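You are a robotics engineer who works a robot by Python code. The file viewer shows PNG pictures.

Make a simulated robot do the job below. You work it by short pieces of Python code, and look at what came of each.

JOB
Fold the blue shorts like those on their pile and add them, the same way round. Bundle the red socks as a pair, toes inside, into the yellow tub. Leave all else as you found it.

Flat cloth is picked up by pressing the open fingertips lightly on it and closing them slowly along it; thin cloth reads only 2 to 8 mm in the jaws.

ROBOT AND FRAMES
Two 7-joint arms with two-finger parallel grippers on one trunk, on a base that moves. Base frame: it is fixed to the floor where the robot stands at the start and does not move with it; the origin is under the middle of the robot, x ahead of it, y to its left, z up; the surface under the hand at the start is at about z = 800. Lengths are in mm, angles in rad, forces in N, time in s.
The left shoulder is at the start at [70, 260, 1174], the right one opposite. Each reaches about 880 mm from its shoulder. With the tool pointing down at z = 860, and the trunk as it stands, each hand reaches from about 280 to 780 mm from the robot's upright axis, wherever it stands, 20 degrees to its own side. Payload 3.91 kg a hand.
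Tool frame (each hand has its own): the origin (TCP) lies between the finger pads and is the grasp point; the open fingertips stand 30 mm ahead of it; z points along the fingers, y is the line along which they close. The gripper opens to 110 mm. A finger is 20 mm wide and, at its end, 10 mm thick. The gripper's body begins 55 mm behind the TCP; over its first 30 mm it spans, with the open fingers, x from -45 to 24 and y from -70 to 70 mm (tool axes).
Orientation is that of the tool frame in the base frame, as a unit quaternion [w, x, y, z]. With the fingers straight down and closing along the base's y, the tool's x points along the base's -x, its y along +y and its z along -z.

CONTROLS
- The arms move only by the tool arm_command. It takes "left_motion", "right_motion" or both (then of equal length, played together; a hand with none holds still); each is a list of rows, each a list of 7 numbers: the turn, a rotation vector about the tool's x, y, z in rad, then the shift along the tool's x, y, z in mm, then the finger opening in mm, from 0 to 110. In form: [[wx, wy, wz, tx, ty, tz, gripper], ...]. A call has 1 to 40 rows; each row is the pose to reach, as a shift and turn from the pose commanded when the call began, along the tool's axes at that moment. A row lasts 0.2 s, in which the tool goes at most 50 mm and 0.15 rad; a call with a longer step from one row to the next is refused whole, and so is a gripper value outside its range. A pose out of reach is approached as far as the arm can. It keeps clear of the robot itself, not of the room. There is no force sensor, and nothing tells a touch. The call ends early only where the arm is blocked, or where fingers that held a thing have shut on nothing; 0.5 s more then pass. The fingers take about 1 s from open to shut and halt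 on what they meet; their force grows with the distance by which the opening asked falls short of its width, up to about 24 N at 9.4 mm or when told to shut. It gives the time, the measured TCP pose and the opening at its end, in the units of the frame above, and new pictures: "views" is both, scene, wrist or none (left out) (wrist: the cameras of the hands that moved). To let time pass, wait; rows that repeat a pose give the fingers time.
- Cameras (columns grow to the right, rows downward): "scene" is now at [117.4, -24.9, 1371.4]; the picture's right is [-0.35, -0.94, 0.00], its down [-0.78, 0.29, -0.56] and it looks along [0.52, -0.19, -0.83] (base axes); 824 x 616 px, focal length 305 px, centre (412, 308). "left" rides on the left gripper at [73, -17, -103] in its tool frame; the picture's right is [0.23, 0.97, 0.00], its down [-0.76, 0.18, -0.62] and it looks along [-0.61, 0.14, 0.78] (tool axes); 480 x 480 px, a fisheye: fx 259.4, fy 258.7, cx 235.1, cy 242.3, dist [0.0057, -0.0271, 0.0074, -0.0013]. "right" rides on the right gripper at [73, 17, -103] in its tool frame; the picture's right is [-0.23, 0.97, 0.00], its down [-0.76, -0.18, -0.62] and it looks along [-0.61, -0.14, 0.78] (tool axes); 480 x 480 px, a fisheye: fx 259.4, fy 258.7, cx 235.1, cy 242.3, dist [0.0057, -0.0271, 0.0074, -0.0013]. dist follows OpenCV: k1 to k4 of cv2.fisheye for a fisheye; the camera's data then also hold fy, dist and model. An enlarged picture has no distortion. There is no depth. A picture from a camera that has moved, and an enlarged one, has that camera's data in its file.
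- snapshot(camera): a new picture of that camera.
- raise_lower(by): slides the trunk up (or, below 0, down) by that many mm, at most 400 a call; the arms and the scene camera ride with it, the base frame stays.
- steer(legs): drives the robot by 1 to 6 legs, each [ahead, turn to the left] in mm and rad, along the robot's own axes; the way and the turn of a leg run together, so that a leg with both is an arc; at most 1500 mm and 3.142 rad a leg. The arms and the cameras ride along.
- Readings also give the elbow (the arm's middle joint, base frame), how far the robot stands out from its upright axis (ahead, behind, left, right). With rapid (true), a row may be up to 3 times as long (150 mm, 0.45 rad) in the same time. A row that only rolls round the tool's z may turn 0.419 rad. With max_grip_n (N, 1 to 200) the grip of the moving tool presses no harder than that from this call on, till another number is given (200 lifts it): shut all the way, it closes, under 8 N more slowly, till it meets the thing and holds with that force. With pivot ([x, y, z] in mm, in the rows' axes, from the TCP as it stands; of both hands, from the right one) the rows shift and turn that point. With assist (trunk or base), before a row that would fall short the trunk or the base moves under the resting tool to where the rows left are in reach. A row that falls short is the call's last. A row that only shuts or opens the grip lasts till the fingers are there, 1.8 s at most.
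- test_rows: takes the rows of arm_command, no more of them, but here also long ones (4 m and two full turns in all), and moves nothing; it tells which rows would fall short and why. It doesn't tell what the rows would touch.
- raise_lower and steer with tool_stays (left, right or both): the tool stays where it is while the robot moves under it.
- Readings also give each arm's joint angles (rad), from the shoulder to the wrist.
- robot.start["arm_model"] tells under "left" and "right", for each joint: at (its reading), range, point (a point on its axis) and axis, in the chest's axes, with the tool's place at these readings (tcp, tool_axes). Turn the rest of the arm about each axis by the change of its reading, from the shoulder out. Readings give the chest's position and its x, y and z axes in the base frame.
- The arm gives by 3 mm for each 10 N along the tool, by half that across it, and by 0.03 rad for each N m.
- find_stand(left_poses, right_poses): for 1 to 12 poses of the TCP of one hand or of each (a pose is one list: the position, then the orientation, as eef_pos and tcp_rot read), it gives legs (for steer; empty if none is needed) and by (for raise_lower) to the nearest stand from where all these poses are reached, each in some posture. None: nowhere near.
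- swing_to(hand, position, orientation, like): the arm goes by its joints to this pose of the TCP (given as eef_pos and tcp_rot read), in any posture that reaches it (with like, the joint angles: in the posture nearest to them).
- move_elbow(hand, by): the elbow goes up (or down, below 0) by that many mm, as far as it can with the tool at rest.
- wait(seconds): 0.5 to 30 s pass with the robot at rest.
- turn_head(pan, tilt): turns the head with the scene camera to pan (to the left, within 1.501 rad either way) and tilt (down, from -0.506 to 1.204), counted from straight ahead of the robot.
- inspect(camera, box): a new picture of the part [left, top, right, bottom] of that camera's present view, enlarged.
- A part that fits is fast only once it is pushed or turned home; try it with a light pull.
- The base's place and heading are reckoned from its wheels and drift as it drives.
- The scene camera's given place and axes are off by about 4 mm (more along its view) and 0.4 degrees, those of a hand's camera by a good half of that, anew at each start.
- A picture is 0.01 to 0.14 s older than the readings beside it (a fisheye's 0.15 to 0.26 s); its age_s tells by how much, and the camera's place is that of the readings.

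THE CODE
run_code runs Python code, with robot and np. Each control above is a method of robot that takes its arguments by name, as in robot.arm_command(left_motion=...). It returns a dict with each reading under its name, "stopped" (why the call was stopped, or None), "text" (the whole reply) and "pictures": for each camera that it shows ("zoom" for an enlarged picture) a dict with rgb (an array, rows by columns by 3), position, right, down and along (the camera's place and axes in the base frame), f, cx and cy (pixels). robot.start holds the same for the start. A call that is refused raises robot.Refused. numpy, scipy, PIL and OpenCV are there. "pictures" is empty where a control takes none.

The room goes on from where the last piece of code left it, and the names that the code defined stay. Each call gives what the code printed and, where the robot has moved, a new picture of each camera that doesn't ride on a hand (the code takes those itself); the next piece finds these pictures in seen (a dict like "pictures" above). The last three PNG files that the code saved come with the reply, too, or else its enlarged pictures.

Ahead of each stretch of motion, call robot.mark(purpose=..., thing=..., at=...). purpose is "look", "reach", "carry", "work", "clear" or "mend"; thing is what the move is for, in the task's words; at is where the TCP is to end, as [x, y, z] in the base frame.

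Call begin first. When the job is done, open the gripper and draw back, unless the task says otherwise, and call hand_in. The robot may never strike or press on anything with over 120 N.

Request:
begin()

```text
The code runs in /workdir/runs/start0.
t: 0.0
left_eef_pos: [561.6, 198.9, 1000.5]
left_tcp_rot: [0.001, 0.0, 1.0, 0.0]
left_grip_width: 109.8
left_joint angles: [1.986, 0.391, -1.986, 1.614, -1.306, 0.37, 2.765]
left_elbow: [405.0, 378.0, 1308.0]
right_eef_pos: [435.5, -317.8, 1019.1]
right_tcp_rot: [0.0, 0.002, 1.0, -0.001]
right_grip_width: 109.8
right_joint angles: [2.155, 0.824, -1.991, 2.18, -1.37, 0.33, 2.88]
right_elbow: [309.0, -518.0, 1317.0]
trunk travel left (down, up): [-684.0, 256.0]
robot x, y, heading: [2.7, -0.5, -0.002]
stands out: [610.0, 280.0, 460.0, 600.0]
chest position: [0.2, -0.1, 1173.9]
chest axes: [[1.0, 0.0, -0.0002], [0.0, 1.0, 0.0001], [0.0002, -0.0001, 1.0]]
head pan, tilt: [-0.353, 0.981]
at 0 s; pictures: scene
```

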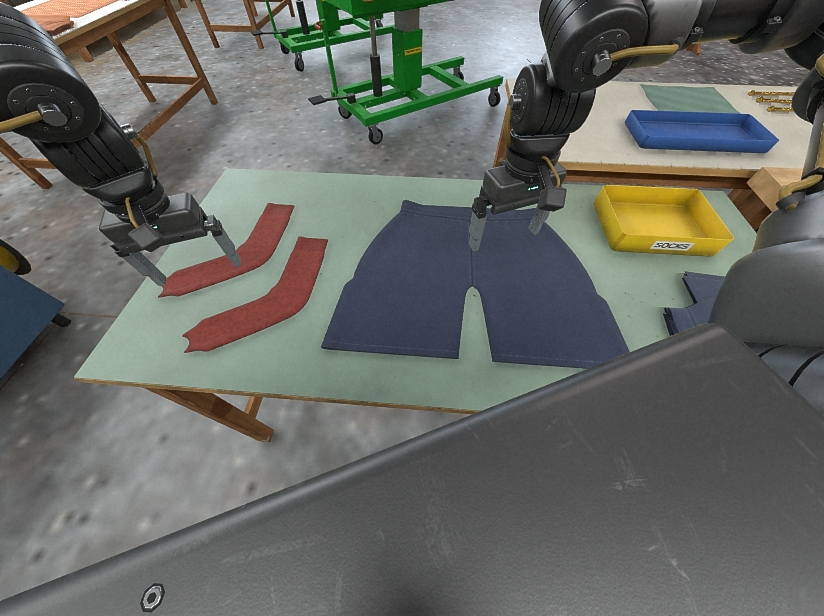

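```python
import numpy as np, cv2
from PIL import Image
print(robot.start.keys())
for k,v in robot.start.items():
    if k not in ('pictures','text'): print(k, v)
P={}
for c in ['scene','left','right']:
    r=robot.snapshot(camera=c)
    p=r['pictures'][c]; P[c]=p
    print(c,{k:v for k,v in p.items() if k!='rgb'})
    Image.fromarray(p['rgb']).resize((p['rgb'].shape[1]*2,p['rgb'].shape[0]*2),Image.LANCZOS).save(c+'0.png')
```

```text
dict_keys(['stopped', 'text', 't', 'left_eef_pos', 'left_tcp_rot', 'left_grip_width', 'left_joint angles', 'left_elbow', 'right_eef_pos', 'right_tcp_rot', 'right_grip_width', 'right_joint angles', 'right_elbow', 'trunk travel left (down, up)', 'robot x, y, heading', 'stands out', 'chest position', 'chest axes', 'head pan, tilt', 'pictures', 'arm_model'])
stopped None
t 0.0
left_eef_pos [561.6, 198.9, 1000.5]
left_tcp_rot [0.001, 0.0, 1.0, 0.0]
left_grip_width 109.8
left_joint angles [1.986, 0.391, -1.986, 1.614, -1.306, 0.37, 2.765]
left_elbow [405.0, 378.0, 1308.0]
right_eef_pos [435.5, -317.8, 1019.1]
right_tcp_rot [0.0, 0.002, 1.0, -0.001]
right_grip_width 109.8
right_joint angles [2.155, 0.824, -1.991, 2.18, -1.37, 0.33, 2.88]
right_elbow [309.0, -518.0, 1317.0]
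trunk travel left (down, up) [-684.0, 256.0]
robot x, y, heading [2.7, -0.5, -0.002]
stands out [610.0, 280.0, 460.0, 600.0]
chest position [0.2, -0.1, 1173.9]
chest axes [[1.0, 0.0, -0.0002], [0.0, 1.0, 0.0001], [0.0002, -0.0001, 1.0]]
head pan, tilt [-0.353, 0.981]
arm_model {'left': {'at': [1.98653, 0.39095, -1.98566, 1.6146, -1.30516, 0.37053, 2.7639], 'range': [[-1.15192, 2.96706], [-0.40143, 2.56563], [-2.56563, 2.56563], [0.03491, 2.51327], [-1.46608, 1.46608], [-2.00713, 2.00713], [-3.00197, 3.00197]], 'point': [[69.8, 187.9, 0.1], [69.8, 260.2, 0.1], [165.8, 303.5, 42.5], [404.8, 378.2, 134.3], [534.7, 188.8, 89.0], [560.9, 199.2, 16.8], [561.0, 199.1, -38.2]], 'axis': [[0.0, -1.0, 0.0001], [-0.404, 0.0001, 0.9147], [-0.8457, -0.3811, -0.3735], [0.2292, 0.3726, -0.8992], [-0.866, -0.3437, -0.3632], [-0.3686, 0.9296, -0.0008], [-0.0013, 0.0004, 1.0]], 'slides': [False, False, False, False, False, False, False], 'tcp': [561.2, 199.1, -173.2], 'tool_axes': [[-1.0, 0.0001, -0.0013], [0.0001, 1.0, -0.0004], [0.0013, -0.0004, -1.0]]}, 'right': {'at': [2.15496, 0.82327, -1.99107, 2.17939, -1.37026, 0.32969, 2.87962], 'range': [[-1.15192, 2.96706], [-0.40143, 2.56563], [-2.56563, 2.56563], [0.03491, 2.51327], [-1.46608, 1.46608], [-2.00713, 2.00713], [-3.00197, 3.00197]], 'point': [[69.8, -187.7, 0.1], [69.8, -260.1, 0.1], [134.2, -343.3, 42.7], [308.6, -518.3, 142.9], [410.9, -310.5, 108.7], [435.1, -317.2, 35.4], [435.1, -317.4, -19.6]], 'axis': [[0.0, -1.0, 0.0001], [0.5517, -0.0001, -0.8341], [0.567, -0.7334, 0.3751], [-0.254, 0.2775, 0.9265], [0.9132, -0.2469, 0.3243], [0.2617, 0.9651, -0.0022], [-0.0001, -0.0022, -1.0]], 'slides': [False, False, False, False, False, False, False], 'tcp': [435.1, -317.7, -154.6], 'tool_axes': [[-1.0, 0.0028, 0.0001], [0.0028, 1.0,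 -0.0022], [-0.0001, -0.0022, -1.0]]}}
scene {'position': array([ 117.4,  -24.9, 1371.4]), 'right': array([-0.3458, -0.9383,  0.    ]), 'down': array([-0.7801,  0.2875, -0.5558]), 'along': array([ 0.5215, -0.1922, -0.8313]), 'f': 304.6, 'cx': 412.0, 'cy': 308.0, 'age_s': 0.099}
left {'position': array([ 487.8,  181.8, 1103.3]), 'right': array([-0.2278,  0.9737, -0.0021]), 'down': array([0.7608, 0.1793, 0.6237]), 'along': array([ 0.6077,  0.1405, -0.7816]), 'f': 259.4, 'cx': 235.1, 'cy': 242.3, 'fy': 258.7, 'dist': array([ 0.0057, -0.0271,  0.0074, -0.0013]), 'model': 'fisheye', 'age_s': 0.21}
right {'position': array([ 362.4, -300.4, 1122.8]), 'right': array([ 0.2295,  0.9733, -0.0036]), 'down': array([ 0.7613, -0.1772,  0.6237]), 'along': array([ 0.6064, -0.146 , -0.7816]), 'f': 259.4, 'cx': 235.1, 'cy': 242.3, 'fy': 258.7, 'dist': array([ 0.0057, -0.0271,  0.0074, -0.0013]), 'model': 'fisheye', 'age_s': 0.194}
at 0 s; pictures: scene0.png, left0.png, right0.png
```

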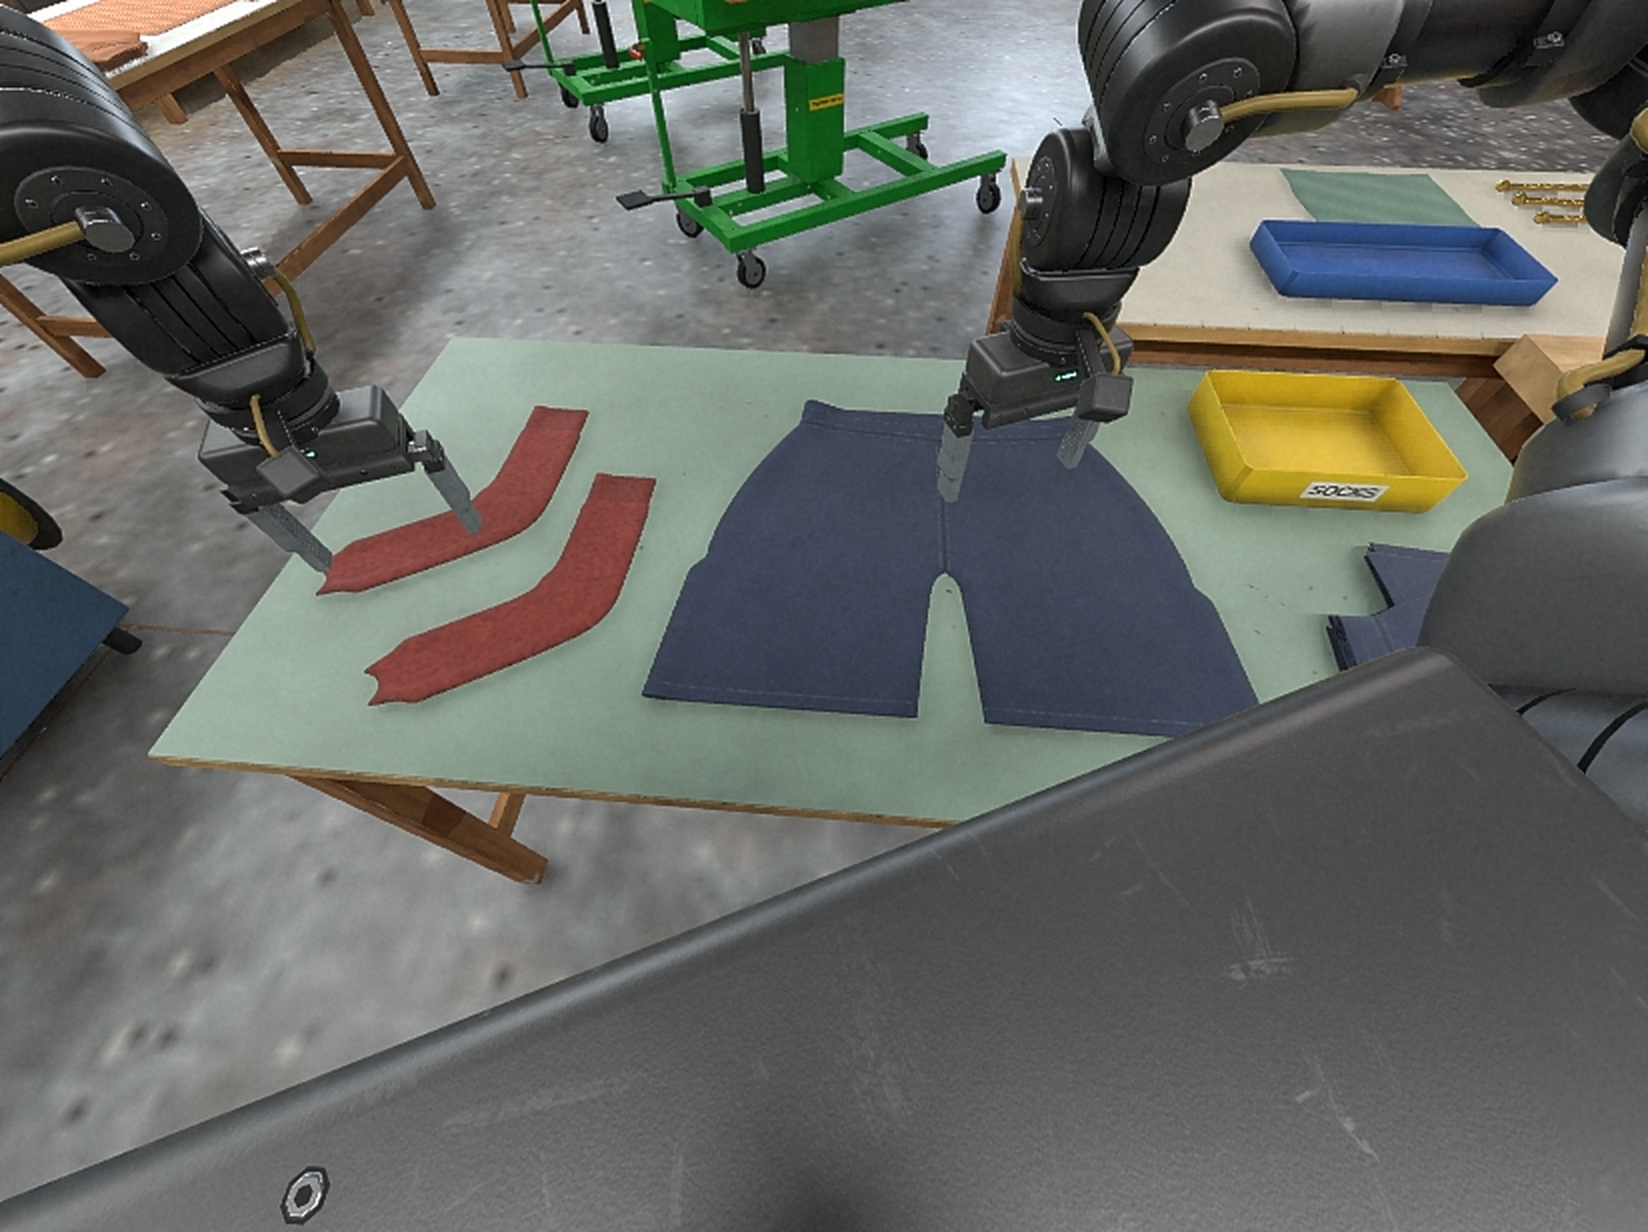

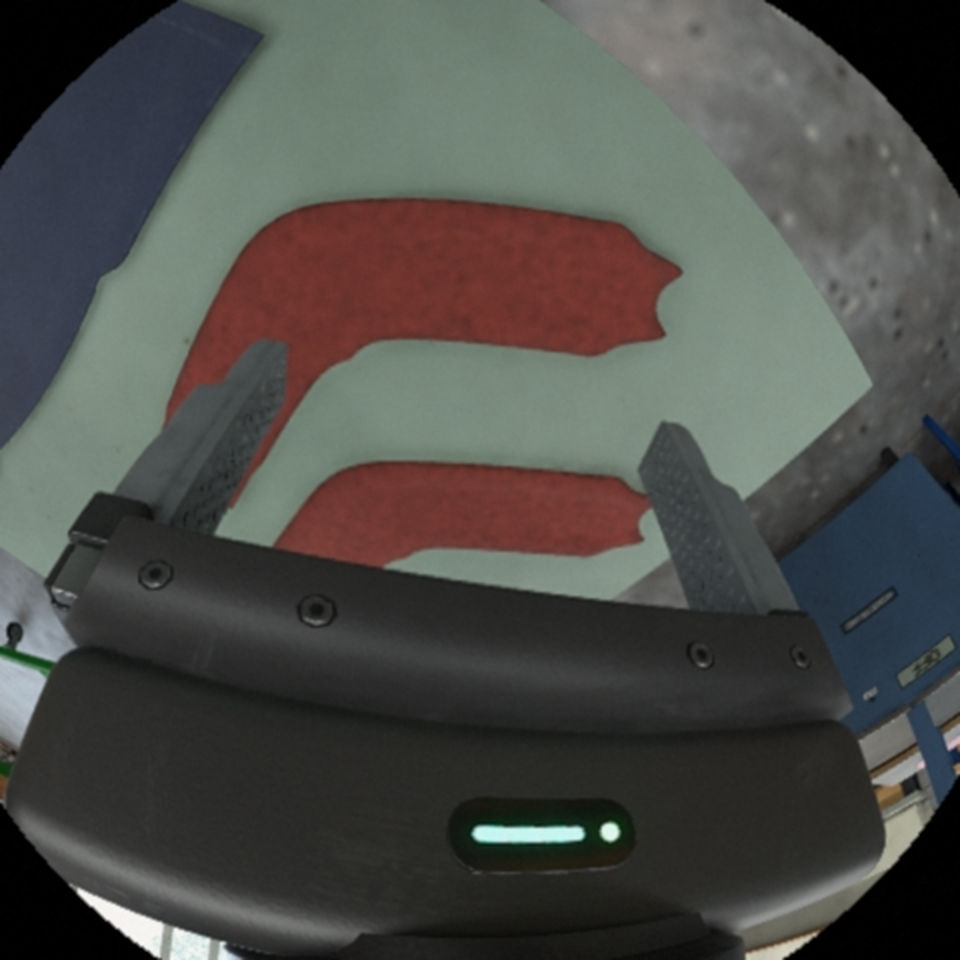

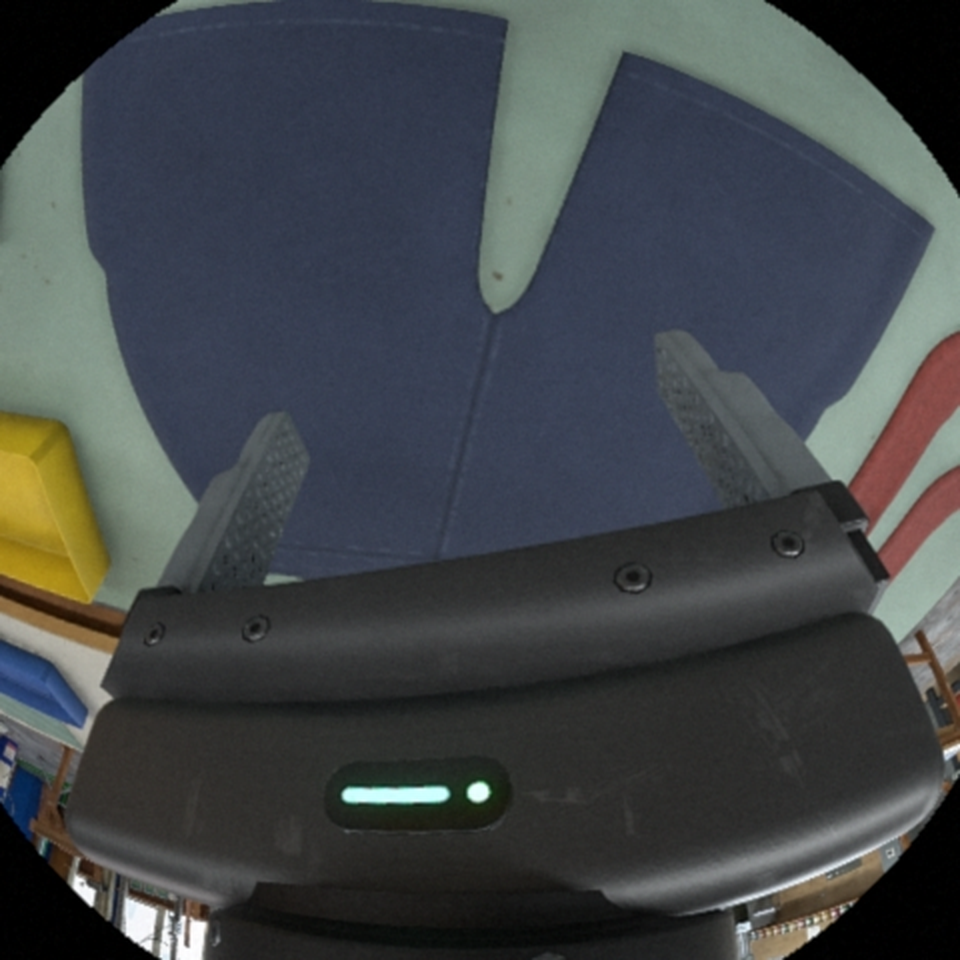

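```python
from scipy.spatial.transform import Rotation as Rot
def ray(p,u,v):
    if p.get('model')=='fisheye':
        x=(u-p['cx'])/p['f']; y=(v-p['cy'])/p['fy']
        td=np.hypot(x,y); t=td; k=p['dist']
        for _ in range(20):
            t=td/(1+k[0]*t**2+k[1]*t**4+k[2]*t**6+k[3]*t**8)
        s=np.sin(t)/max(td,1e-9)
        d=np.array([x*s,y*s,np.cos(t)])
    else:
        d=np.array([(u-p['cx'])/p['f'],(v-p['cy'])/p['f'],1.])
    w=d[0]*np.array(p['right'])+d[1]*np.array(p['down'])+d[2]*np.array(p['along'])
    return w/np.linalg.norm(w)
def hit(p,u,v,z=800):
    d=ray(p,u,v); o=np.array(p['position']); return o+d*(z-o[2])/d[2]
def proj(p,X):
    X=np.asarray(X,float); D=X-np.array(p['position'])
    x=D@np.array(p['right']); y=D@np.array(p['down']); z=D@np.array(p['along'])
    if p.get('model')=='fisheye':
        r=np.hypot(x,y); t=np.arctan2(r,z); k=p['dist']
        td=t*(1+k[0]*t**2+k[1]*t**4+k[2]*t**6+k[3]*t**8)
        u=p['cx']+p['f']*td*x/np.maximum(r,1e-9); v=p['cy']+p['fy']*td*y/np.maximum(r,1e-9)
        bad=t>1.3
    else:
        u=p['cx']+p['f']*x/z; v=p['cy']+p['f']*y/z; bad=z<=0
    return np.where(bad,-1e4,u),np.where(bad,-1e4,v)
def tri(obs):
    A=np.zeros((3,3));b=np.zeros(3)
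    for p,u,v in obs:
        d=ray(p,u,v);M=np.eye(3)-np.outer(d,d);A+=M;b+=M@np.array(p['position'])
    X=np.linalg.solve(A,b)
    res=[np.linalg.norm(np.cross(X-np.array(p['position']),ray(p,u,v))) for p,u,v in obs]
    return X,np.round(res,1)
def ortho(p,xr=(-100,900),yr=(-1100,500),z=800,s=1.0,name=None,grid=100,gain=1.0):
    xs=np.arange(xr[1],xr[0],-1/s); ys=np.arange(yr[1],yr[0],-1/s)
    Y,X=np.meshgrid(ys,xs)
    u,v=proj(p,np.stack([X,Y,np.full_like(X,z)],-1))
    im=cv2.remap(p['rgb'],u.astype(np.float32),v.astype(np.float32),cv2.INTER_CUBIC)
    if gain!=1: im=np.clip(im*float(gain),0,255).astype(np.uint8)
    if grid:
        for x in range(int(np.ceil(xr[0]/grid))*grid,int(xr[1])+1,grid):
            r=int((xr[1]-x)*s); im[min(r,im.shape[0]-1),::4]=255; cv2.putText(im,str(x),(2,r-2),0,0.45,(255,255,0),1)
        for y in range(int(np.ceil(yr[0]/grid))*grid,int(yr[1])+1,grid):
            c=int((yr[1]-y)*s); im[::4,min(c,im.shape[1]-1)]=255; cv2.putText(im,str(y),(c+2,12),0,0.45,(255,255,0),1)
    if name: Image.fromarray(im).save(name)
    return im
ortho(P['scene'],name='o_scene.png')
z=robot.inspect(camera='scene',box=[640,240,780,345])['pictures']['zoom']
Image.fromarray(np.clip(z['rgb']*1.6,0,255).astype(np.uint8)).save('z1.png')
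print(z['rgb'].shape)
for nm,o in [('hemL outer',[(P['scene'],321.5,347),(P['left'],132,18),(P['right'],467,114.5)]),('crotch',[(P['scene'],472.5,286),(P['right'],248,156.5)]),('hemLinner',[(P['scene'],458.5,358),(P['right'],312.5,26)]),('hemRinner',[(P['scene'],493,361),(P['right'],253.5,10)]),('table corner',[(P['scene'],74.5,377),(P['left'],436,192)])]:
    print(nm,tri(o))
```

```text
(616, 824, 3)
hemL outer (array([441.7667698 ,  53.36247141, 807.07511162]), array([3.3, 2.4, 1.6]))
crotch (array([ 477.11569946, -310.03970585,  808.36642462]), array([2.6, 2.6]))
hemLinner (array([ 323.64976562, -201.67645243,  808.96863072]), array([1.8, 1.8]))
hemRinner (array([ 294.58409254, -263.6028679 ,  808.49635189]), array([1.5, 1.5]))
table corner (array([545.00762858, 511.92821795, 811.27140151]), array([2.1, 2.1]))
at 0 s; pictures: o_scene.png, z1.png
```

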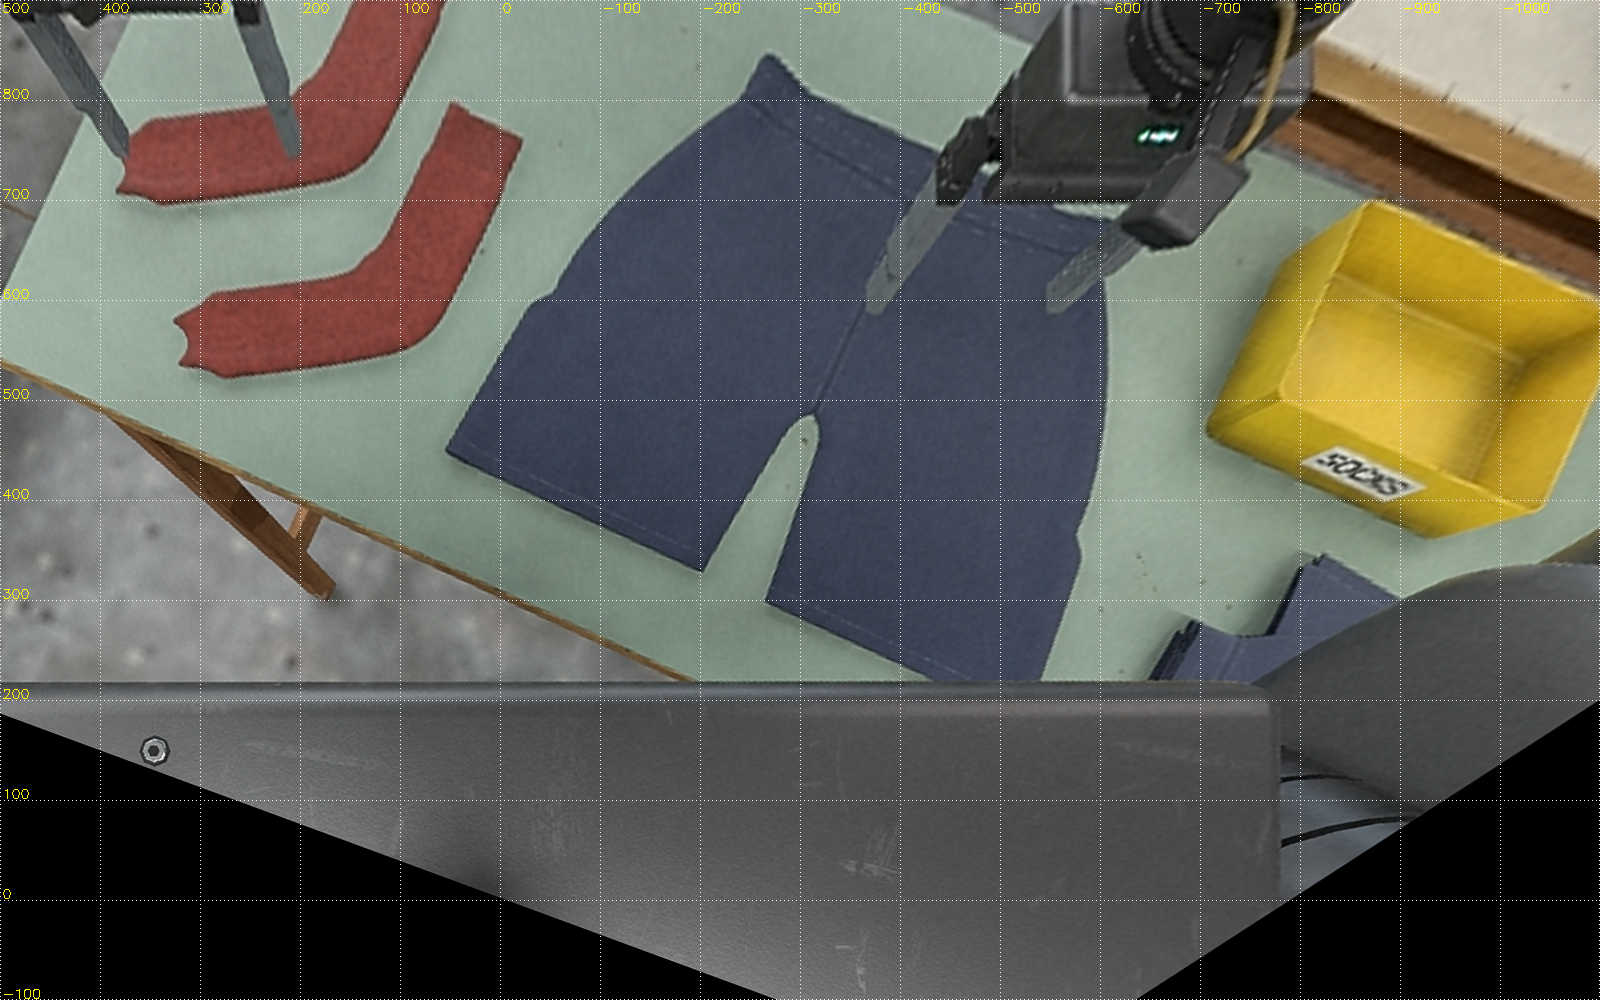

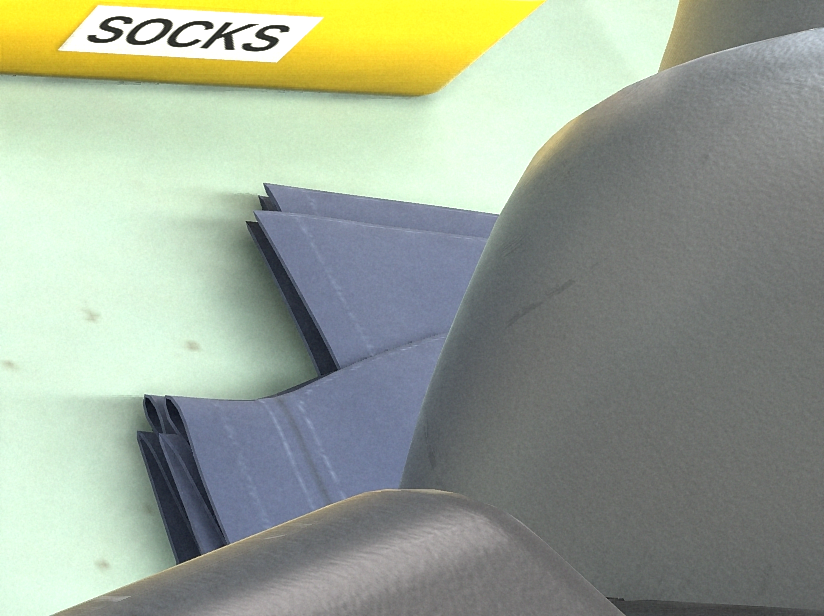

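```python
Z={}
for nm,box in [('socks',[140,190,350,365]),('shorts',[310,170,650,400])]:
    z=robot.inspect(camera='scene',box=box)['pictures']['zoom']; Z[nm]=z
    Image.fromarray(np.clip(z['rgb']*1.3,0,255).astype(np.uint8)).save('z_'+nm+'.png')
    print({k:v for k,v in z.items() if k!='rgb'})
S=P['scene']
pts={'tblFL':(74.5,377),'tblF2':(470,411),'tblBL':(226,168.5),'tblBR':(723,190),'tblR2':(755,228),'hemLo':(321.5,347),'hemLi':(458.5,358),'hemRi':(493,361),'crotch':(472.5,286),'waistL':(404,200.5)}
W={k:hit(S,*v,z=807) for k,v in pts.items()}
e=W['tblFL']-W['tblF2']; th0=np.arctan2(e[1],e[0])-np.pi/2; print('table heading',th0)
def toT(X,th=None):
    th=th0 if th is None else th
    return np.array([X[0]*np.cos(th)+X[1]*np.sin(th),-X[0]*np.sin(th)+X[1]*np.cos(th)])
for k,v in W.items(): print(k,v.round(),toT(v).round())
AM=robot.start['arm_model']
def fk(hand,q,full=False):
    m=AM[hand]; R=np.eye(3); t=np.zeros(3); pts=[];axs=[]
    for i in range(7):
        ax=np.array(m['axis'][i]);ax/=np.linalg.norm(ax);p=np.array(m['point'][i])
        pts.append(R@p+t);axs.append(R@ax)
        Ri=Rot.from_rotvec(ax*(q[i]-m['at'][i])).as_matrix()
        t=R@(p-Ri@p)+t; R=R@Ri
    T=R@np.array(m['tcp'])+t; RR=R@np.array(m['tool_axes']).T
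    return (T,RR,np.array(pts),np.array(axs)) if full else (T,RR)
def ik(hand,p,R,q0=None,it=150):
    m=AM[hand]; q=np.array(m['at'] if q0 is None else q0,float); rg=np.array(m['range']); lo=rg[:,0]+0.04;hi=rg[:,1]-0.04
    for _ in range(it):
        T,RR,pts,axs=fk(hand,q,True)
        e=np.r_[(p-T)/300,Rot.from_matrix(R@RR.T).as_rotvec()]
        if np.linalg.norm(e)<1e-3: break
        J=np.vstack([np.cross(axs,T-pts).T/300,axs.T])
        w=np.ones(7)
        for _2 in range(3):
            Jw=J*w; dq=w*(Jw.T@np.linalg.solve(Jw@Jw.T+0.003*np.eye(6),e))
            bad=((q<=lo)&(dq<0))|((q>=hi)&(dq>0))
            if not bad.any():break
            w[bad]=0
        dq*=min(1,0.25/np.abs(dq).max()); q=np.clip(q+dq,lo,hi)
    return q,np.linalg.norm(e[:3])*300,np.linalg.norm(e[3:])
print(fk('left',AM['left']['at']))
```

```text
{'position': array([ 117.4,  -24.9, 1371.4]), 'right': array([-0.3458, -0.9383,  0.    ]), 'down': array([-0.7801,  0.2875, -0.5558]), 'along': array([ 0.5215, -0.1922, -0.8313]), 'f': 1072.2, 'cx': 999.8, 'cy': 415.4, 'age_s': 0.099}
{'position': array([ 117.4,  -24.9, 1371.4]), 'right': array([-0.3458, -0.9383,  0.    ]), 'down': array([-0.7801,  0.2875, -0.5558]), 'along': array([ 0.5215, -0.1922, -0.8313]), 'f': 738.2, 'cx': 247.2, 'cy': 363.7, 'age_s': 0.099}
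table heading -0.43799773990240953
tblFL [547. 513. 807.] [277. 697.]
tblF2 [ 224. -176.  807.] [277. -65.]
tblBL [1184.  219.  807.] [979. 700.]
tblBR [  549. -1181.   807.] [ 998. -837.]
tblR2 [  395. -1116.   807.] [ 831. -843.]
hemLo [445.  52. 807.] [381. 236.]
hemLi [ 326. -201.  807.] [380. -44.]
hemRi [ 296. -263.  807.] [ 380. -113.]
crotch [ 481. -310.  807.] [567. -77.]
waistL [ 834. -264.  807.] [867. 114.]
(array([ 561.2,  199.1, -173.2]), array([[-1.0e+00,  1.0e-04,  1.3e-03],
       [ 1.0e-04,  1.0e+00, -4.0e-04],
       [-1.3e-03, -4.0e-04, -1.0e+00]]))
at 0 s; pictures: z_socks.png, z_shorts.png
```

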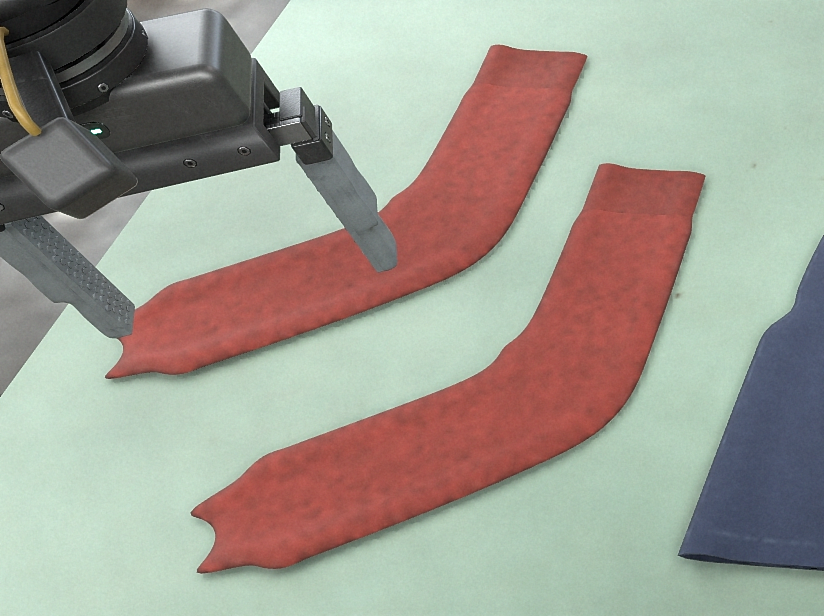

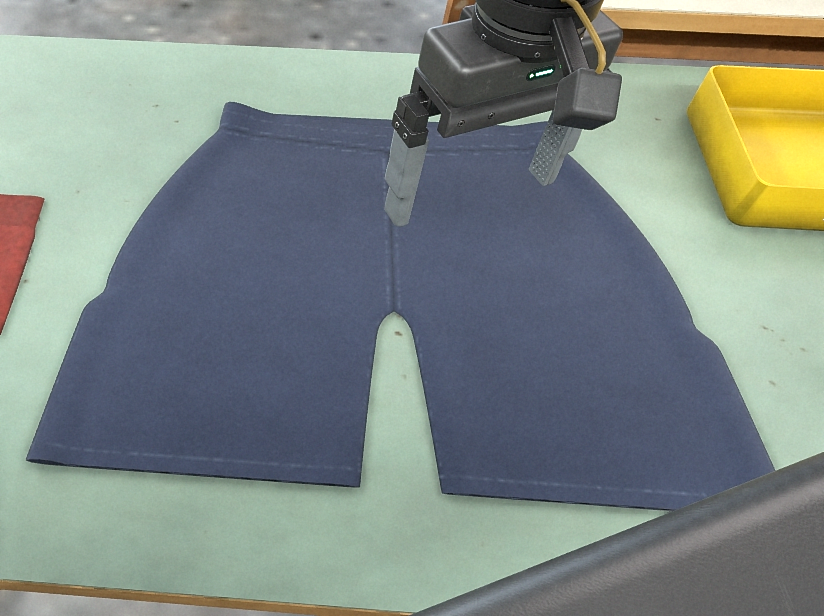

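```python
def Rz(a): return Rot.from_euler('z',a).as_matrix()
RD=np.array([[-1,0,0],[0,1,0],[0,0,-1.]])
def Rtool(yaw,tilt=0,roll=0):
    # yaw: direction in which the hand camera looks; tilt>0: fingers lean that way (camera side lower)
    return Rz(yaw)@Rot.from_euler('y',-tilt).as_matrix()@Rot.from_euler('x',roll).as_matrix()@RD
d=np.radians
print(Rtool(0,d(30)).round(2))
def chk(stand,hand,poses,zc=1174,verbose=False):
    a0,b0,ph=stand; q=None; out=[]
    for (a,b,z,yaw,tilt) in poses:
        p=Rz(-ph)@np.array([a-a0,b-b0,z-zc]); R=Rz(-ph)@Rtool(yaw,tilt)
        q,e1,e2=ik(hand,p,R,q); out.append(int(round(e1+e2*100)))
        if verbose: print(q.round(2),fk(hand,q,True)[2][3].round())
    return out
for st in [(70,-50,d(-30)),(70,-100,d(-30)),(90,-50,d(-35)),(90,-100,d(-35)),(90,-70,d(-45)),(90,-20,d(-45)),(90,-100,d(-20))]:
    L=chk(st,'left',[(835,-265,836,d(-90),0),(835,-200,980,d(-90),0),(835,-80,1020,d(-90),d(15)),(835,100,845,d(-90),d(35))])
    R=chk(st,'right',[(410,-385,836,d(90),d(30)),(410,-80,1100,d(90),d(15)),(410,220,845,d(90),0),(410,220,845,d(90),d(-15))])
    print(st[:2],round(np.degrees(st[2])),L,R)
```

```text
[[-0.87  0.    0.5 ]
 [ 0.    1.    0.  ]
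 [-0.5   0.   -0.87]]
(70, -50) -30 [57, 29, 0, 0] [0, 0, 243, 237]
(70, -100) -30 [35, 6, 0, 0] [0, 0, 303, 273]
(90, -50) -35 [25, 0, 0, 0] [0, 0, 204, 238]
(90, -100) -35 [0, 0, 0, 0] [0, 0, 236, 272]
(90, -70) -45 [0, 0, 0, 0] [0, 18, 226, 262]
(90, -20) -45 [0, 0, 0, 0] [0, 0, 197, 230]
(90, -100) -20 [58, 29, 0, 0] [0, 0, 238, 280]
at 0 s; pictures: none, as the robot has not moved
```

```python
rng=np.random.default_rng(0)
def ikms(hand,p,R,n=25):
    rg=np.array(AM[hand]['range']); best=None; sols=[]
    for i in range(n):
        q0=None if i==0 else np.array(AM[hand]['at'])*0.5+0.5*rng.uniform(rg[:,0],rg[:,1])
        if i>0: q0[6]=rng.uniform(-3,3)
        q,e1,e2=ik(hand,p,R,q0,it=80); e=e1+100*e2
        if best is None or e<best[0]: best=(e,q)
        if e<1: break
    return best
def chk2(stand,hand,poses,zc=1174):
    a0,b0,ph=stand
    for (a,b,z,yaw,tilt) in poses:
        p=Rz(-ph)@np.array([a-a0,b-b0,z-zc]); R=Rz(-ph)@Rtool(yaw,tilt)
        e,q=ikms(hand,p,R); print('  ',hand,p.round(),round(e),q.round(2),fk(hand,q,True)[2][3].round())
print(chk((90,-50,d(-35)),'right',[(410,-385,836,d(90),d(30)),(410,-80,1100,d(90),d(15)),(410,60,1050,d(90),0),(410,150,950,d(90),0),(410,220,845,d(90),0)],verbose=True))
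for st in [(90,-50,d(-35)),(90,-50,d(-20)),(90,-50,0)]:
  for zc in (1174,1250):
    print(st,zc)
    chk2(st,'right',[(410,220,845,d(90),0),(410,220,845,d(45),0),(410,220,845,d(90),d(30))],zc)
```

```text
[ 1.61  0.43 -2.02  1.76 -0.78  0.35  0.75] [ 426. -392.   -1.]
[ 2.18 -0.24 -1.51  1.82 -1.    0.53  1.7 ] [ 364. -141.  209.]
[ 2.43 -0.36 -1.57  1.83 -0.79  0.61  1.93] [292. -97. 261.]
[ 2.07 -0.36 -1.7   1.89 -0.79  0.32  1.85] [373. -98. 160.]
[ 0.15 -0.36 -1.41  1.64 -1.43 -1.5   0.7 ] [ 125.  -98. -339.]
[0, 0, 128, 230, 256]
(90, -50, np.float64(-0.6108652381980153)) 1174
   right [ 107.  405. -329.] 203 [ 0.01 -0.36 -1.46  1.72 -0.18 -1.74 -0.55] [  78.  -98. -343.]
   right [ 107.  405. -329.] 203 [ 0.01 -0.36 -1.46  1.72 -0.18 -1.74  0.23] [  78.  -98. -343.]
   right [ 107.  405. -329.] 170 [ 0.63 -0.36 -1.49  1.56 -1.14 -0.58  0.87] [ 274.  -97. -275.]
(90, -50, np.float64(-0.6108652381980153)) 1250
   right [ 107.  405. -405.] 181 [ 0.03 -0.36 -1.47  1.57 -0.2  -1.63 -0.51] [  83.  -98. -343.]
   right [ 107.  405. -405.] 181 [ 0.03 -0.36 -1.47  1.57 -0.19 -1.63  0.27] [  83.  -97. -343.]
   right [ 107.  405. -405.] 157 [ 0.29 -0.36 -1.38  1.35 -1.08 -0.86  0.42] [ 174.  -98. -327.]
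(90, -50, np.float64(-0.3490658503988659)) 1174
   right [ 208.  363. -329.] 175 [ 0.23 -0.36 -1.49  1.71  0.36 -1.83 -0.73] [ 151.  -97. -333.]
   right [ 208.  363. -329.] 181 [ 0.2  -0.36 -1.39  1.78  0.17 -1.97  0.13] [ 144.  -98. -335.]
   right [ 208.  363. -329.] 109 [ 1.14 -0.36 -1.73  1.59 -0.86 -0.33  1.37] [ 379.  -98. -148.]
(90, -50, np.float64(-0.3490658503988659)) 1250
   right [ 208.  363. -405.] 153 [ 0.17 -0.36 -1.46  1.56  0.27 -1.69 -0.7 ] [ 130.  -98. -338.]
   right [ 208.  363. -405.] 152 [ 0.13 -0.36 -1.34  1.57 -0.12 -1.69  0.35] [ 122.  -98. -339.]
   right [ 208.  363. -405.] 107 [ 0.65 -0.36 -1.43  1.32 -1.12 -0.63  0.86] [ 281.  -98. -270.]
(90, -50, 0) 1174
   right [ 320.  270. -329.] 105 [ 1.3  -0.36 -1.55  1.48 -1.43 -0.27  1.79] [401. -97. -91.]
   right [ 320.  270. -329.] 105 [ 1.3  -0.36 -1.55  1.48 -1.43 -0.27  2.57] [401. -97. -91.]
   right [ 320.  270. -329.] 7 [ 1.18 -0.36 -1.52  1.5  -1.15 -0.48  1.63] [ 387.  -97. -130.]
(90, -50, 0) 1250
   right [ 320.  270. -405.] 92 [ 0.34 -0.36 -1.32  1.52  0.56 -1.86 -0.75] [ 192.  -98. -321.]
   right [ 320.  270. -405.] 92 [ 0.29 -0.36 -1.21  1.54  0.24 -1.85  0.23] [ 177.  -99. -327.]
   right [ 320.  270. -405.] 0 [ 1.04 -0.36 -1.63  1.35 -0.99 -0.51  1.43] [ 365.  -97. -174.]
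at 0 s; pictures: none, as the robot has not moved
```

```python
import time
t0=time.time()
def wsmap(hand,z,zc,yawf,tilt):
    print('z',z,'zc',zc,'tilt',round(np.degrees(tilt)))
    ys=list(range(300,-801,-50))
    print('     '+''.join('%4d'%(y//10) for y in ys))
    for x in range(850,149,-50):
        row=''; q=None
        order=sorted(ys,key=lambda y:abs(y+300)); res={}; qs={}
        for y in order:
            nb=y-50 if y>-300 else y+50
            if np.hypot(x-70,y+260)>820: res[y]='   .'; continue
            q,e1,e2=ik(hand,np.array([x,y,z-zc]),Rtool(yawf,tilt),qs.get(nb),it=40); qs[y]=q
            res[y]='   #' if e1+100*e2<3 else '   .'
        print('%4d '%x+''.join(res[y] for y in ys))
wsmap('right',836,1174,d(70),0)
wsmap('right',836,1050,d(70),0)
print(time.time()-t0)
```

```text
z 836 zc 1174 tilt 0
       30  25  20  15  10   5   0  -5 -10 -15 -20 -25 -30 -35 -40 -45 -50 -55 -60 -65 -70 -75 -80
 850    .   .   .   .   .   .   .   .   .   .   .   .   .   .   .   .   .   .   .   .   .   .   .
 800    .   .   .   .   .   .   .   .   .   .   .   .   .   .   .   .   .   .   .   .   .   .   .
 750    .   .   .   .   .   .   .   .   .   .   .   .   .   .   .   .   .   .   .   .   .   .   .
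 700    .   .   .   .   .   .   .   .   .   #   #   #   #   #   .   .   .   .   .   .   .   .   .
 650    .   .   .   .   .   .   #   #   #   #   #   #   #   #   #   #   #   .   .   .   .   .   .
 600    .   .   .   .   .   #   #   #   #   #   #   #   #   #   #   #   #   #   #   .   .   .   .
 550    .   .   .   .   .   #   #   #   #   #   #   #   #   #   #   #   #   #   #   #   .   .   .
 500    .   .   .   .   #   #   #   #   #   #   #   #   #   #   #   #   #   #   #   #   #   .   .
 450    .   .   .   .   #   #   #   #   #   #   #   #   #   #   #   #   #   #   #   #   #   #   .
 400    .   .   .   .   #   #   #   #   #   #   #   #   #   #   #   #   #   #   #   #   #   #   #
 350    .   .   .   .   #   #   #   #   #   #   #   #   #   #   #   #   #   #   #   #   #   #   #
 300    .   .   .   .   #   #   #   #   #   #   .   .   .   .   #   #   #   #   #   #   #   #   #
 250    .   .   .   .   .   #   #   #   .   .   .   .   .   .   .   #   #   #   #   #   #   #   #
code3:38: RuntimeWarning: divide by zero encountered in scalar divide
  dq*=min(1,0.25/np.abs(dq).max()); q=np.clip(q+dq,lo,hi)
 200    .   .   .   .   .   .   .   .   .   .   .   .   .   .   .   .   #   #   #   #   #   #   #
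 150    .   .   .   .   .   .   .   .   .   .   .   .   .   .   .   .   #   #   #   #   #   #   #
z 836 zc 1050 tilt 0
       30  25  20  15  10   5   0  -5 -10 -15 -20 -25 -30 -35 -40 -45 -50 -55 -60 -65 -70 -75 -80
 850    .   .   .   .   .   .   .   .   .   .   .   .   .   .   .   .   .   .   .   .   .   .   .
 800    .   .   .   .   .   .   .   .   .   .   .   .   .   .   .   .   .   .   .   .   .   .   .
 750    .   .   .   .   .   .   .   .   .   .   .   .   .   .   .   .   .   .   .   .   .   .   .
 700    .   .   .   .   .   .   .   .   .   #   #   #   #   #   .   .   .   .   .   .   .   .   .
 650    .   .   .   .   .   .   #   #   #   #   #   #   #   #   #   #   #   .   .   .   .   .   .
 600    .   .   .   .   .   #   #   #   #   #   #   #   #   #   #   #   #   #   #   .   .   .   .
 550    .   .   .   .   .   #   #   #   #   #   #   #   #   #   #   #   #   #   #   #   .   .   .
 500    .   .   .   .   #   #   #   #   #   #   #   #   #   #   #   #   #   #   #   #   #   .   .
 450    .   .   .   .   #   #   #   #   #   #   #   #   #   #   #   #   #   #   #   #   #   #   .
 400    .   .   .   .   #   #   #   #   #   #   #   #   #   #   #   #   #   #   .   .   .   #   .
 350    .   .   .   .   #   #   #   #   #   #   .   .   .   #   #   #   .   .   .   .   .   .   .
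 300    .   .   .   .   #   #   #   #   .   .   .   .   .   .   .   .   .   .   .   .   .   .   .
 250    .   .   .   .   .   #   #   .   .   .   .   .   .   .   .   .   .   .   .   .   .   .   .
 200    .   .   .   .   .   .   .   .   .   .   .   .   .   .   .   .   .   .   .   #   #   #   #
 150    .   .   .   .   .   .   .   .   .   .   .   .   .   .   .   .   .   .   .   #   #   #   #
3.6426148414611816
at 0 s; pictures: none, as the robot has not moved
```

```python
from scipy.interpolate import PchipInterpolator
from scipy.spatial.transform import Slerp
rd=dict(robot.start); cmd={}
def q2R(q): return Rot.from_quat([q[1],q[2],q[3],q[0]]).as_matrix()
def R2q(R):
    x,y,z,w=Rot.from_matrix(R).as_quat(); return [w,x,y,z]
def meas(h): return np.array(rd[h+'_eef_pos'],float),q2R(rd[h+'_tcp_rot'])
def sync(hs=('left','right')):
    for h in hs: cmd[h]=[*meas(h),cmd[h][2] if h in cmd else 110.]
sync()
def ypr(R):
    M=R@RD.T; y,p,r=Rot.from_matrix(M).as_euler('ZYX'); return np.array([y,-p,r])
def upd(r,show=True):
    global rd
    for k,v in r.items():
        if k!='pictures': rd[k]=v
    if show:
        print('t',rd['t'],'stopped',r.get('stopped'),'base',rd['robot x, y, heading'],'chest z',rd['chest position'][2])
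        for h in ('left','right'):
            p,R=meas(h); print(' ',h,p,'ypr',np.degrees(ypr(R)).round(1),'grip',rd[h+'_grip_width'],'err',(p-cmd[h][0]).round(1),'q',rd[h+'_joint angles'],'elbow',rd[h+'_elbow'])
    return r
def torows(h,seq):
    p0,R0,_=cmd[h]
    return [[*map(float,Rot.from_matrix(R0.T@R).as_rotvec()),*map(float,R0.T@(np.asarray(p,float)-p0)),float(np.clip(g,0,110))] for p,R,g in seq]
def ease(n,k=0.25):
    t=(np.arange(n)+0.5)/n; v=np.minimum(1,np.minimum(t,1-t)/k); v=np.sin(v*np.pi/2); s=np.cumsum(v); return s/s[-1]
def curve(h,wps,n,ts=None,k=0.25,yaw0=None,start=None):
    # wps: rows of x,y,z,yaw,tilt,roll (deg),grip ; starts from the commanded pose
    p0,R0,g0=cmd[h] if start is None else start; a0=np.degrees(ypr(R0)); wps=np.array(wps,float)
    ref=wps[0,3] if yaw0 is None else yaw0
    a0[0]+=360*np.round((ref-a0[0])/360)
    A=np.vstack([np.r_[p0,a0,g0],wps])
    if ts is None:
        dl=np.sqrt((np.diff(A[:,:3],axis=0)**2).sum(1)+((np.diff(A[:,3:6],axis=0)*5.8)**2).sum(1))+1e-3
        ts=np.r_[0,np.cumsum(dl)]/dl.sum()
    else: ts=np.r_[0,ts]
    B=PchipInterpolator(ts,A)(ease(n,k))
    return [(b[:3],Rtool(*np.radians(b[3:6])),b[6]) for b in B]
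def steps(h,seq):
    ps=[cmd[h][:2]]+[(p,R) for p,R,g in seq]
    return (round(max(np.linalg.norm(ps[i+1][0]-ps[i][0]) for i in range(len(seq))),1),round(max(Rot.from_matrix(ps[i][1].T@ps[i+1][1]).magnitude() for i in range(len(seq))),3))
def mk(L,R):
    kw={}
    if L is not None: kw['left_motion']=torows('left',L)
    if R is not None: kw['right_motion']=torows('right',R)
    return kw
def test(L=None,R=None):
    for h,s in (('left',L),('right',R)):
        if s is not None: print(h,'max step',steps(h,s))
    r=robot.test_rows(**mk(L,R)); print(r['text']); return r
def go(L=None,R=None,show=True,**kw):
    r=robot.arm_command(**mk(L,R),**kw)
    for h,s in (('left',L),('right',R)):
        if s is not None: cmd[h]=[np.array(s[-1][0],float),s[-1][1],s[-1][2]]
    upd(r,show)
    if r.get('stopped'): print('STOPPED:',r['text'])
    return r
def snap(c,name=None,k=2,gain=1.0):
    p=robot.snapshot(camera=c)['pictures'][c]
    if name:
        im=np.clip(p['rgb']*float(gain),0,255).astype(np.uint8)
        Image.fromarray(im).resize((int(im.shape[1]*k),int(im.shape[0]*k)),Image.LANCZOS).save(name)
    return p
def zoom(c,box,name=None,gain=1.0):
    z=robot.inspect(camera=c,box=[int(b) for b in box])['pictures']['zoom']
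    if name: Image.fromarray(np.clip(z['rgb']*float(gain),0,255).astype(np.uint8)).save(name)
    return z
L=curve('left',[[480,230,1030,-179,0,0,60]],27,yaw0=0,k=0.15)
R=curve('right',[[600,-230,1030,179,-15,0,60]],27,yaw0=0,k=0.15)
r=test(L,R); print({k:v for k,v in r.items() if k!='text'})
for st in [(90,-285,0),(110,-285,0),(90,-300,d(2))]:
    print(st)
    chk2(st,'left',[(410,-385,836,d(180),0)])
    chk2(st,'right',[(835,-255,832,d(180),d(-30))])
for st in [(90,-285,d(40)),(110,-285,d(50))]:
    print(st)
    chk2(st,'left',[(410,220,845,d(180),0)])
    chk2(st,'right',[(835,95,845,d(180),d(-35))])
```

```text
left max step (np.float64(3.8), 0.13)
right max step (np.float64(7.8), 0.13)
every row is in reach
{'stopped': None, 'every row is in reach': '', 'pictures': {}}
(90, -285, 0)
   left [ 320. -100. -338.] 0 [ 1.63 -0.36 -1.9   1.79 -1.22 -0.02  0.57] [413.  99.  10.]
   right [ 745.   30. -342.] 0 [ 1.32 -0.36 -1.1   0.13 -0.74 -0.68 -1.58] [ 407. -101.  -71.]
(110, -285, 0)
   left [ 300. -100. -338.] 0 [ 1.53 -0.36 -1.81  1.82 -1.36 -0.09  0.6 ] [413.  98. -20.]
   right [ 725.   30. -342.] 0 [ 1.26 -0.22 -1.15  0.51 -0.92 -0.8  -1.31] [ 419. -149.  -98.]
(90, -300, np.float64(0.03490658503988659))
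   left [ 317.  -96. -338.] 0 [ 1.49 -0.32 -1.76  1.78 -1.43 -0.11  0.5 ] [417. 111. -34.]
   right [ 746.   19. -342.] 0 [ 1.34 -0.36 -1.17  0.12 -0.78 -0.63 -1.48] [ 407. -101.  -68.]
(90, -285, np.float64(0.6981317007977318))
   left [ 570.  181. -329.] 0 [ 1.83  0.23 -2.36  1.54 -0.85  0.27 -0.96] [436. 326.  75.]
   right [ 815. -188. -329.] 8 [ 1.28 -0.18 -0.63  0.09 -0.   -1.04 -1.99] [ 430. -174.  -82.]
(110, -285, np.float64(0.8726646259971648))
   left [ 580.   95. -329.] 0 [ 1.77  0.06 -2.25  1.37 -0.94  0.32 -1.09] [446. 257.  55.]
   right [ 757. -311. -329.] 0 [ 1.58  0.03 -2.53  0.67 -0.98  0.1   0.16] [ 449. -253.  -20.]
at 0 s; pictures: scene
```

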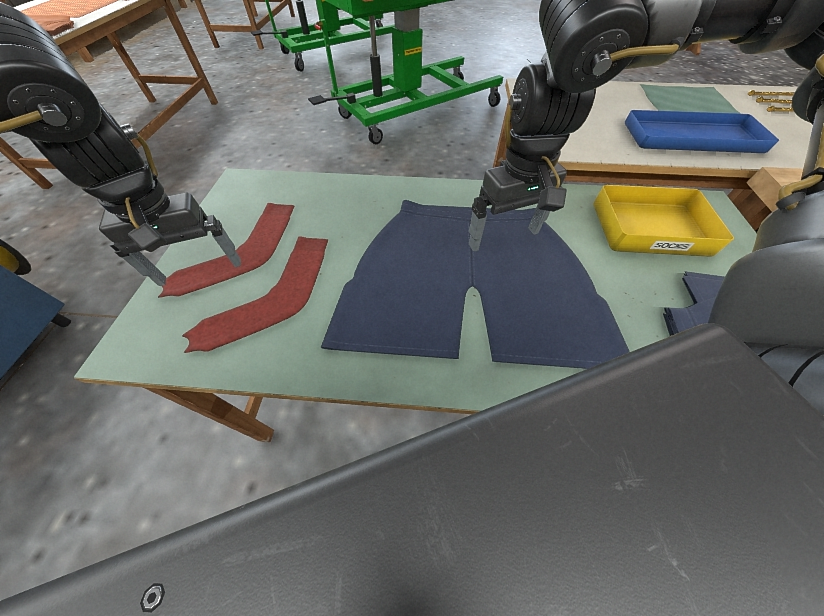

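```python
robot.mark(purpose="reach",thing="blue shorts",at=[460,200,1030])
L=curve('left',[[460,200,1030,-170,0,0,50]],25,yaw0=0,k=0.15)
R=curve('right',[[520,-280,1030,135,0,0,50]],25,yaw0=0,k=0.15)
print(steps('left',L),steps('right',R))
r=go(L,R)
P1={c:snap(c,c+'1.png' if c!='scene' else None) for c in ('left','right','scene')}
```

```text
(np.float64(4.7), 0.133) (np.float64(4.2), 0.106)
t 5.5 stopped None base [2.7, -0.5, -0.002] chest z 1174.0
  left [ 459.5  200.2 1030.4] ypr [-1.7e+02  0.0e+00  1.0e-01] grip 50.2 err [-0.5  0.2  0.4] q [2.264, 0.449, -2.162, 2.091, -1.044, 0.412, 0.169] elbow [352.0, 401.0, 1386.0]
  right [ 519.9 -279.6 1029.7] ypr [ 1.351e+02 -1.000e-01  3.000e-01] grip 50.2 err [-0.1  0.4 -0.3] q [2.224, 0.553, -2.238, 1.841, -1.154, 0.449, 0.408] elbow [348.0, -438.0, 1362.0]
at 6 s; pictures: scene, left1.png, right1.png
```

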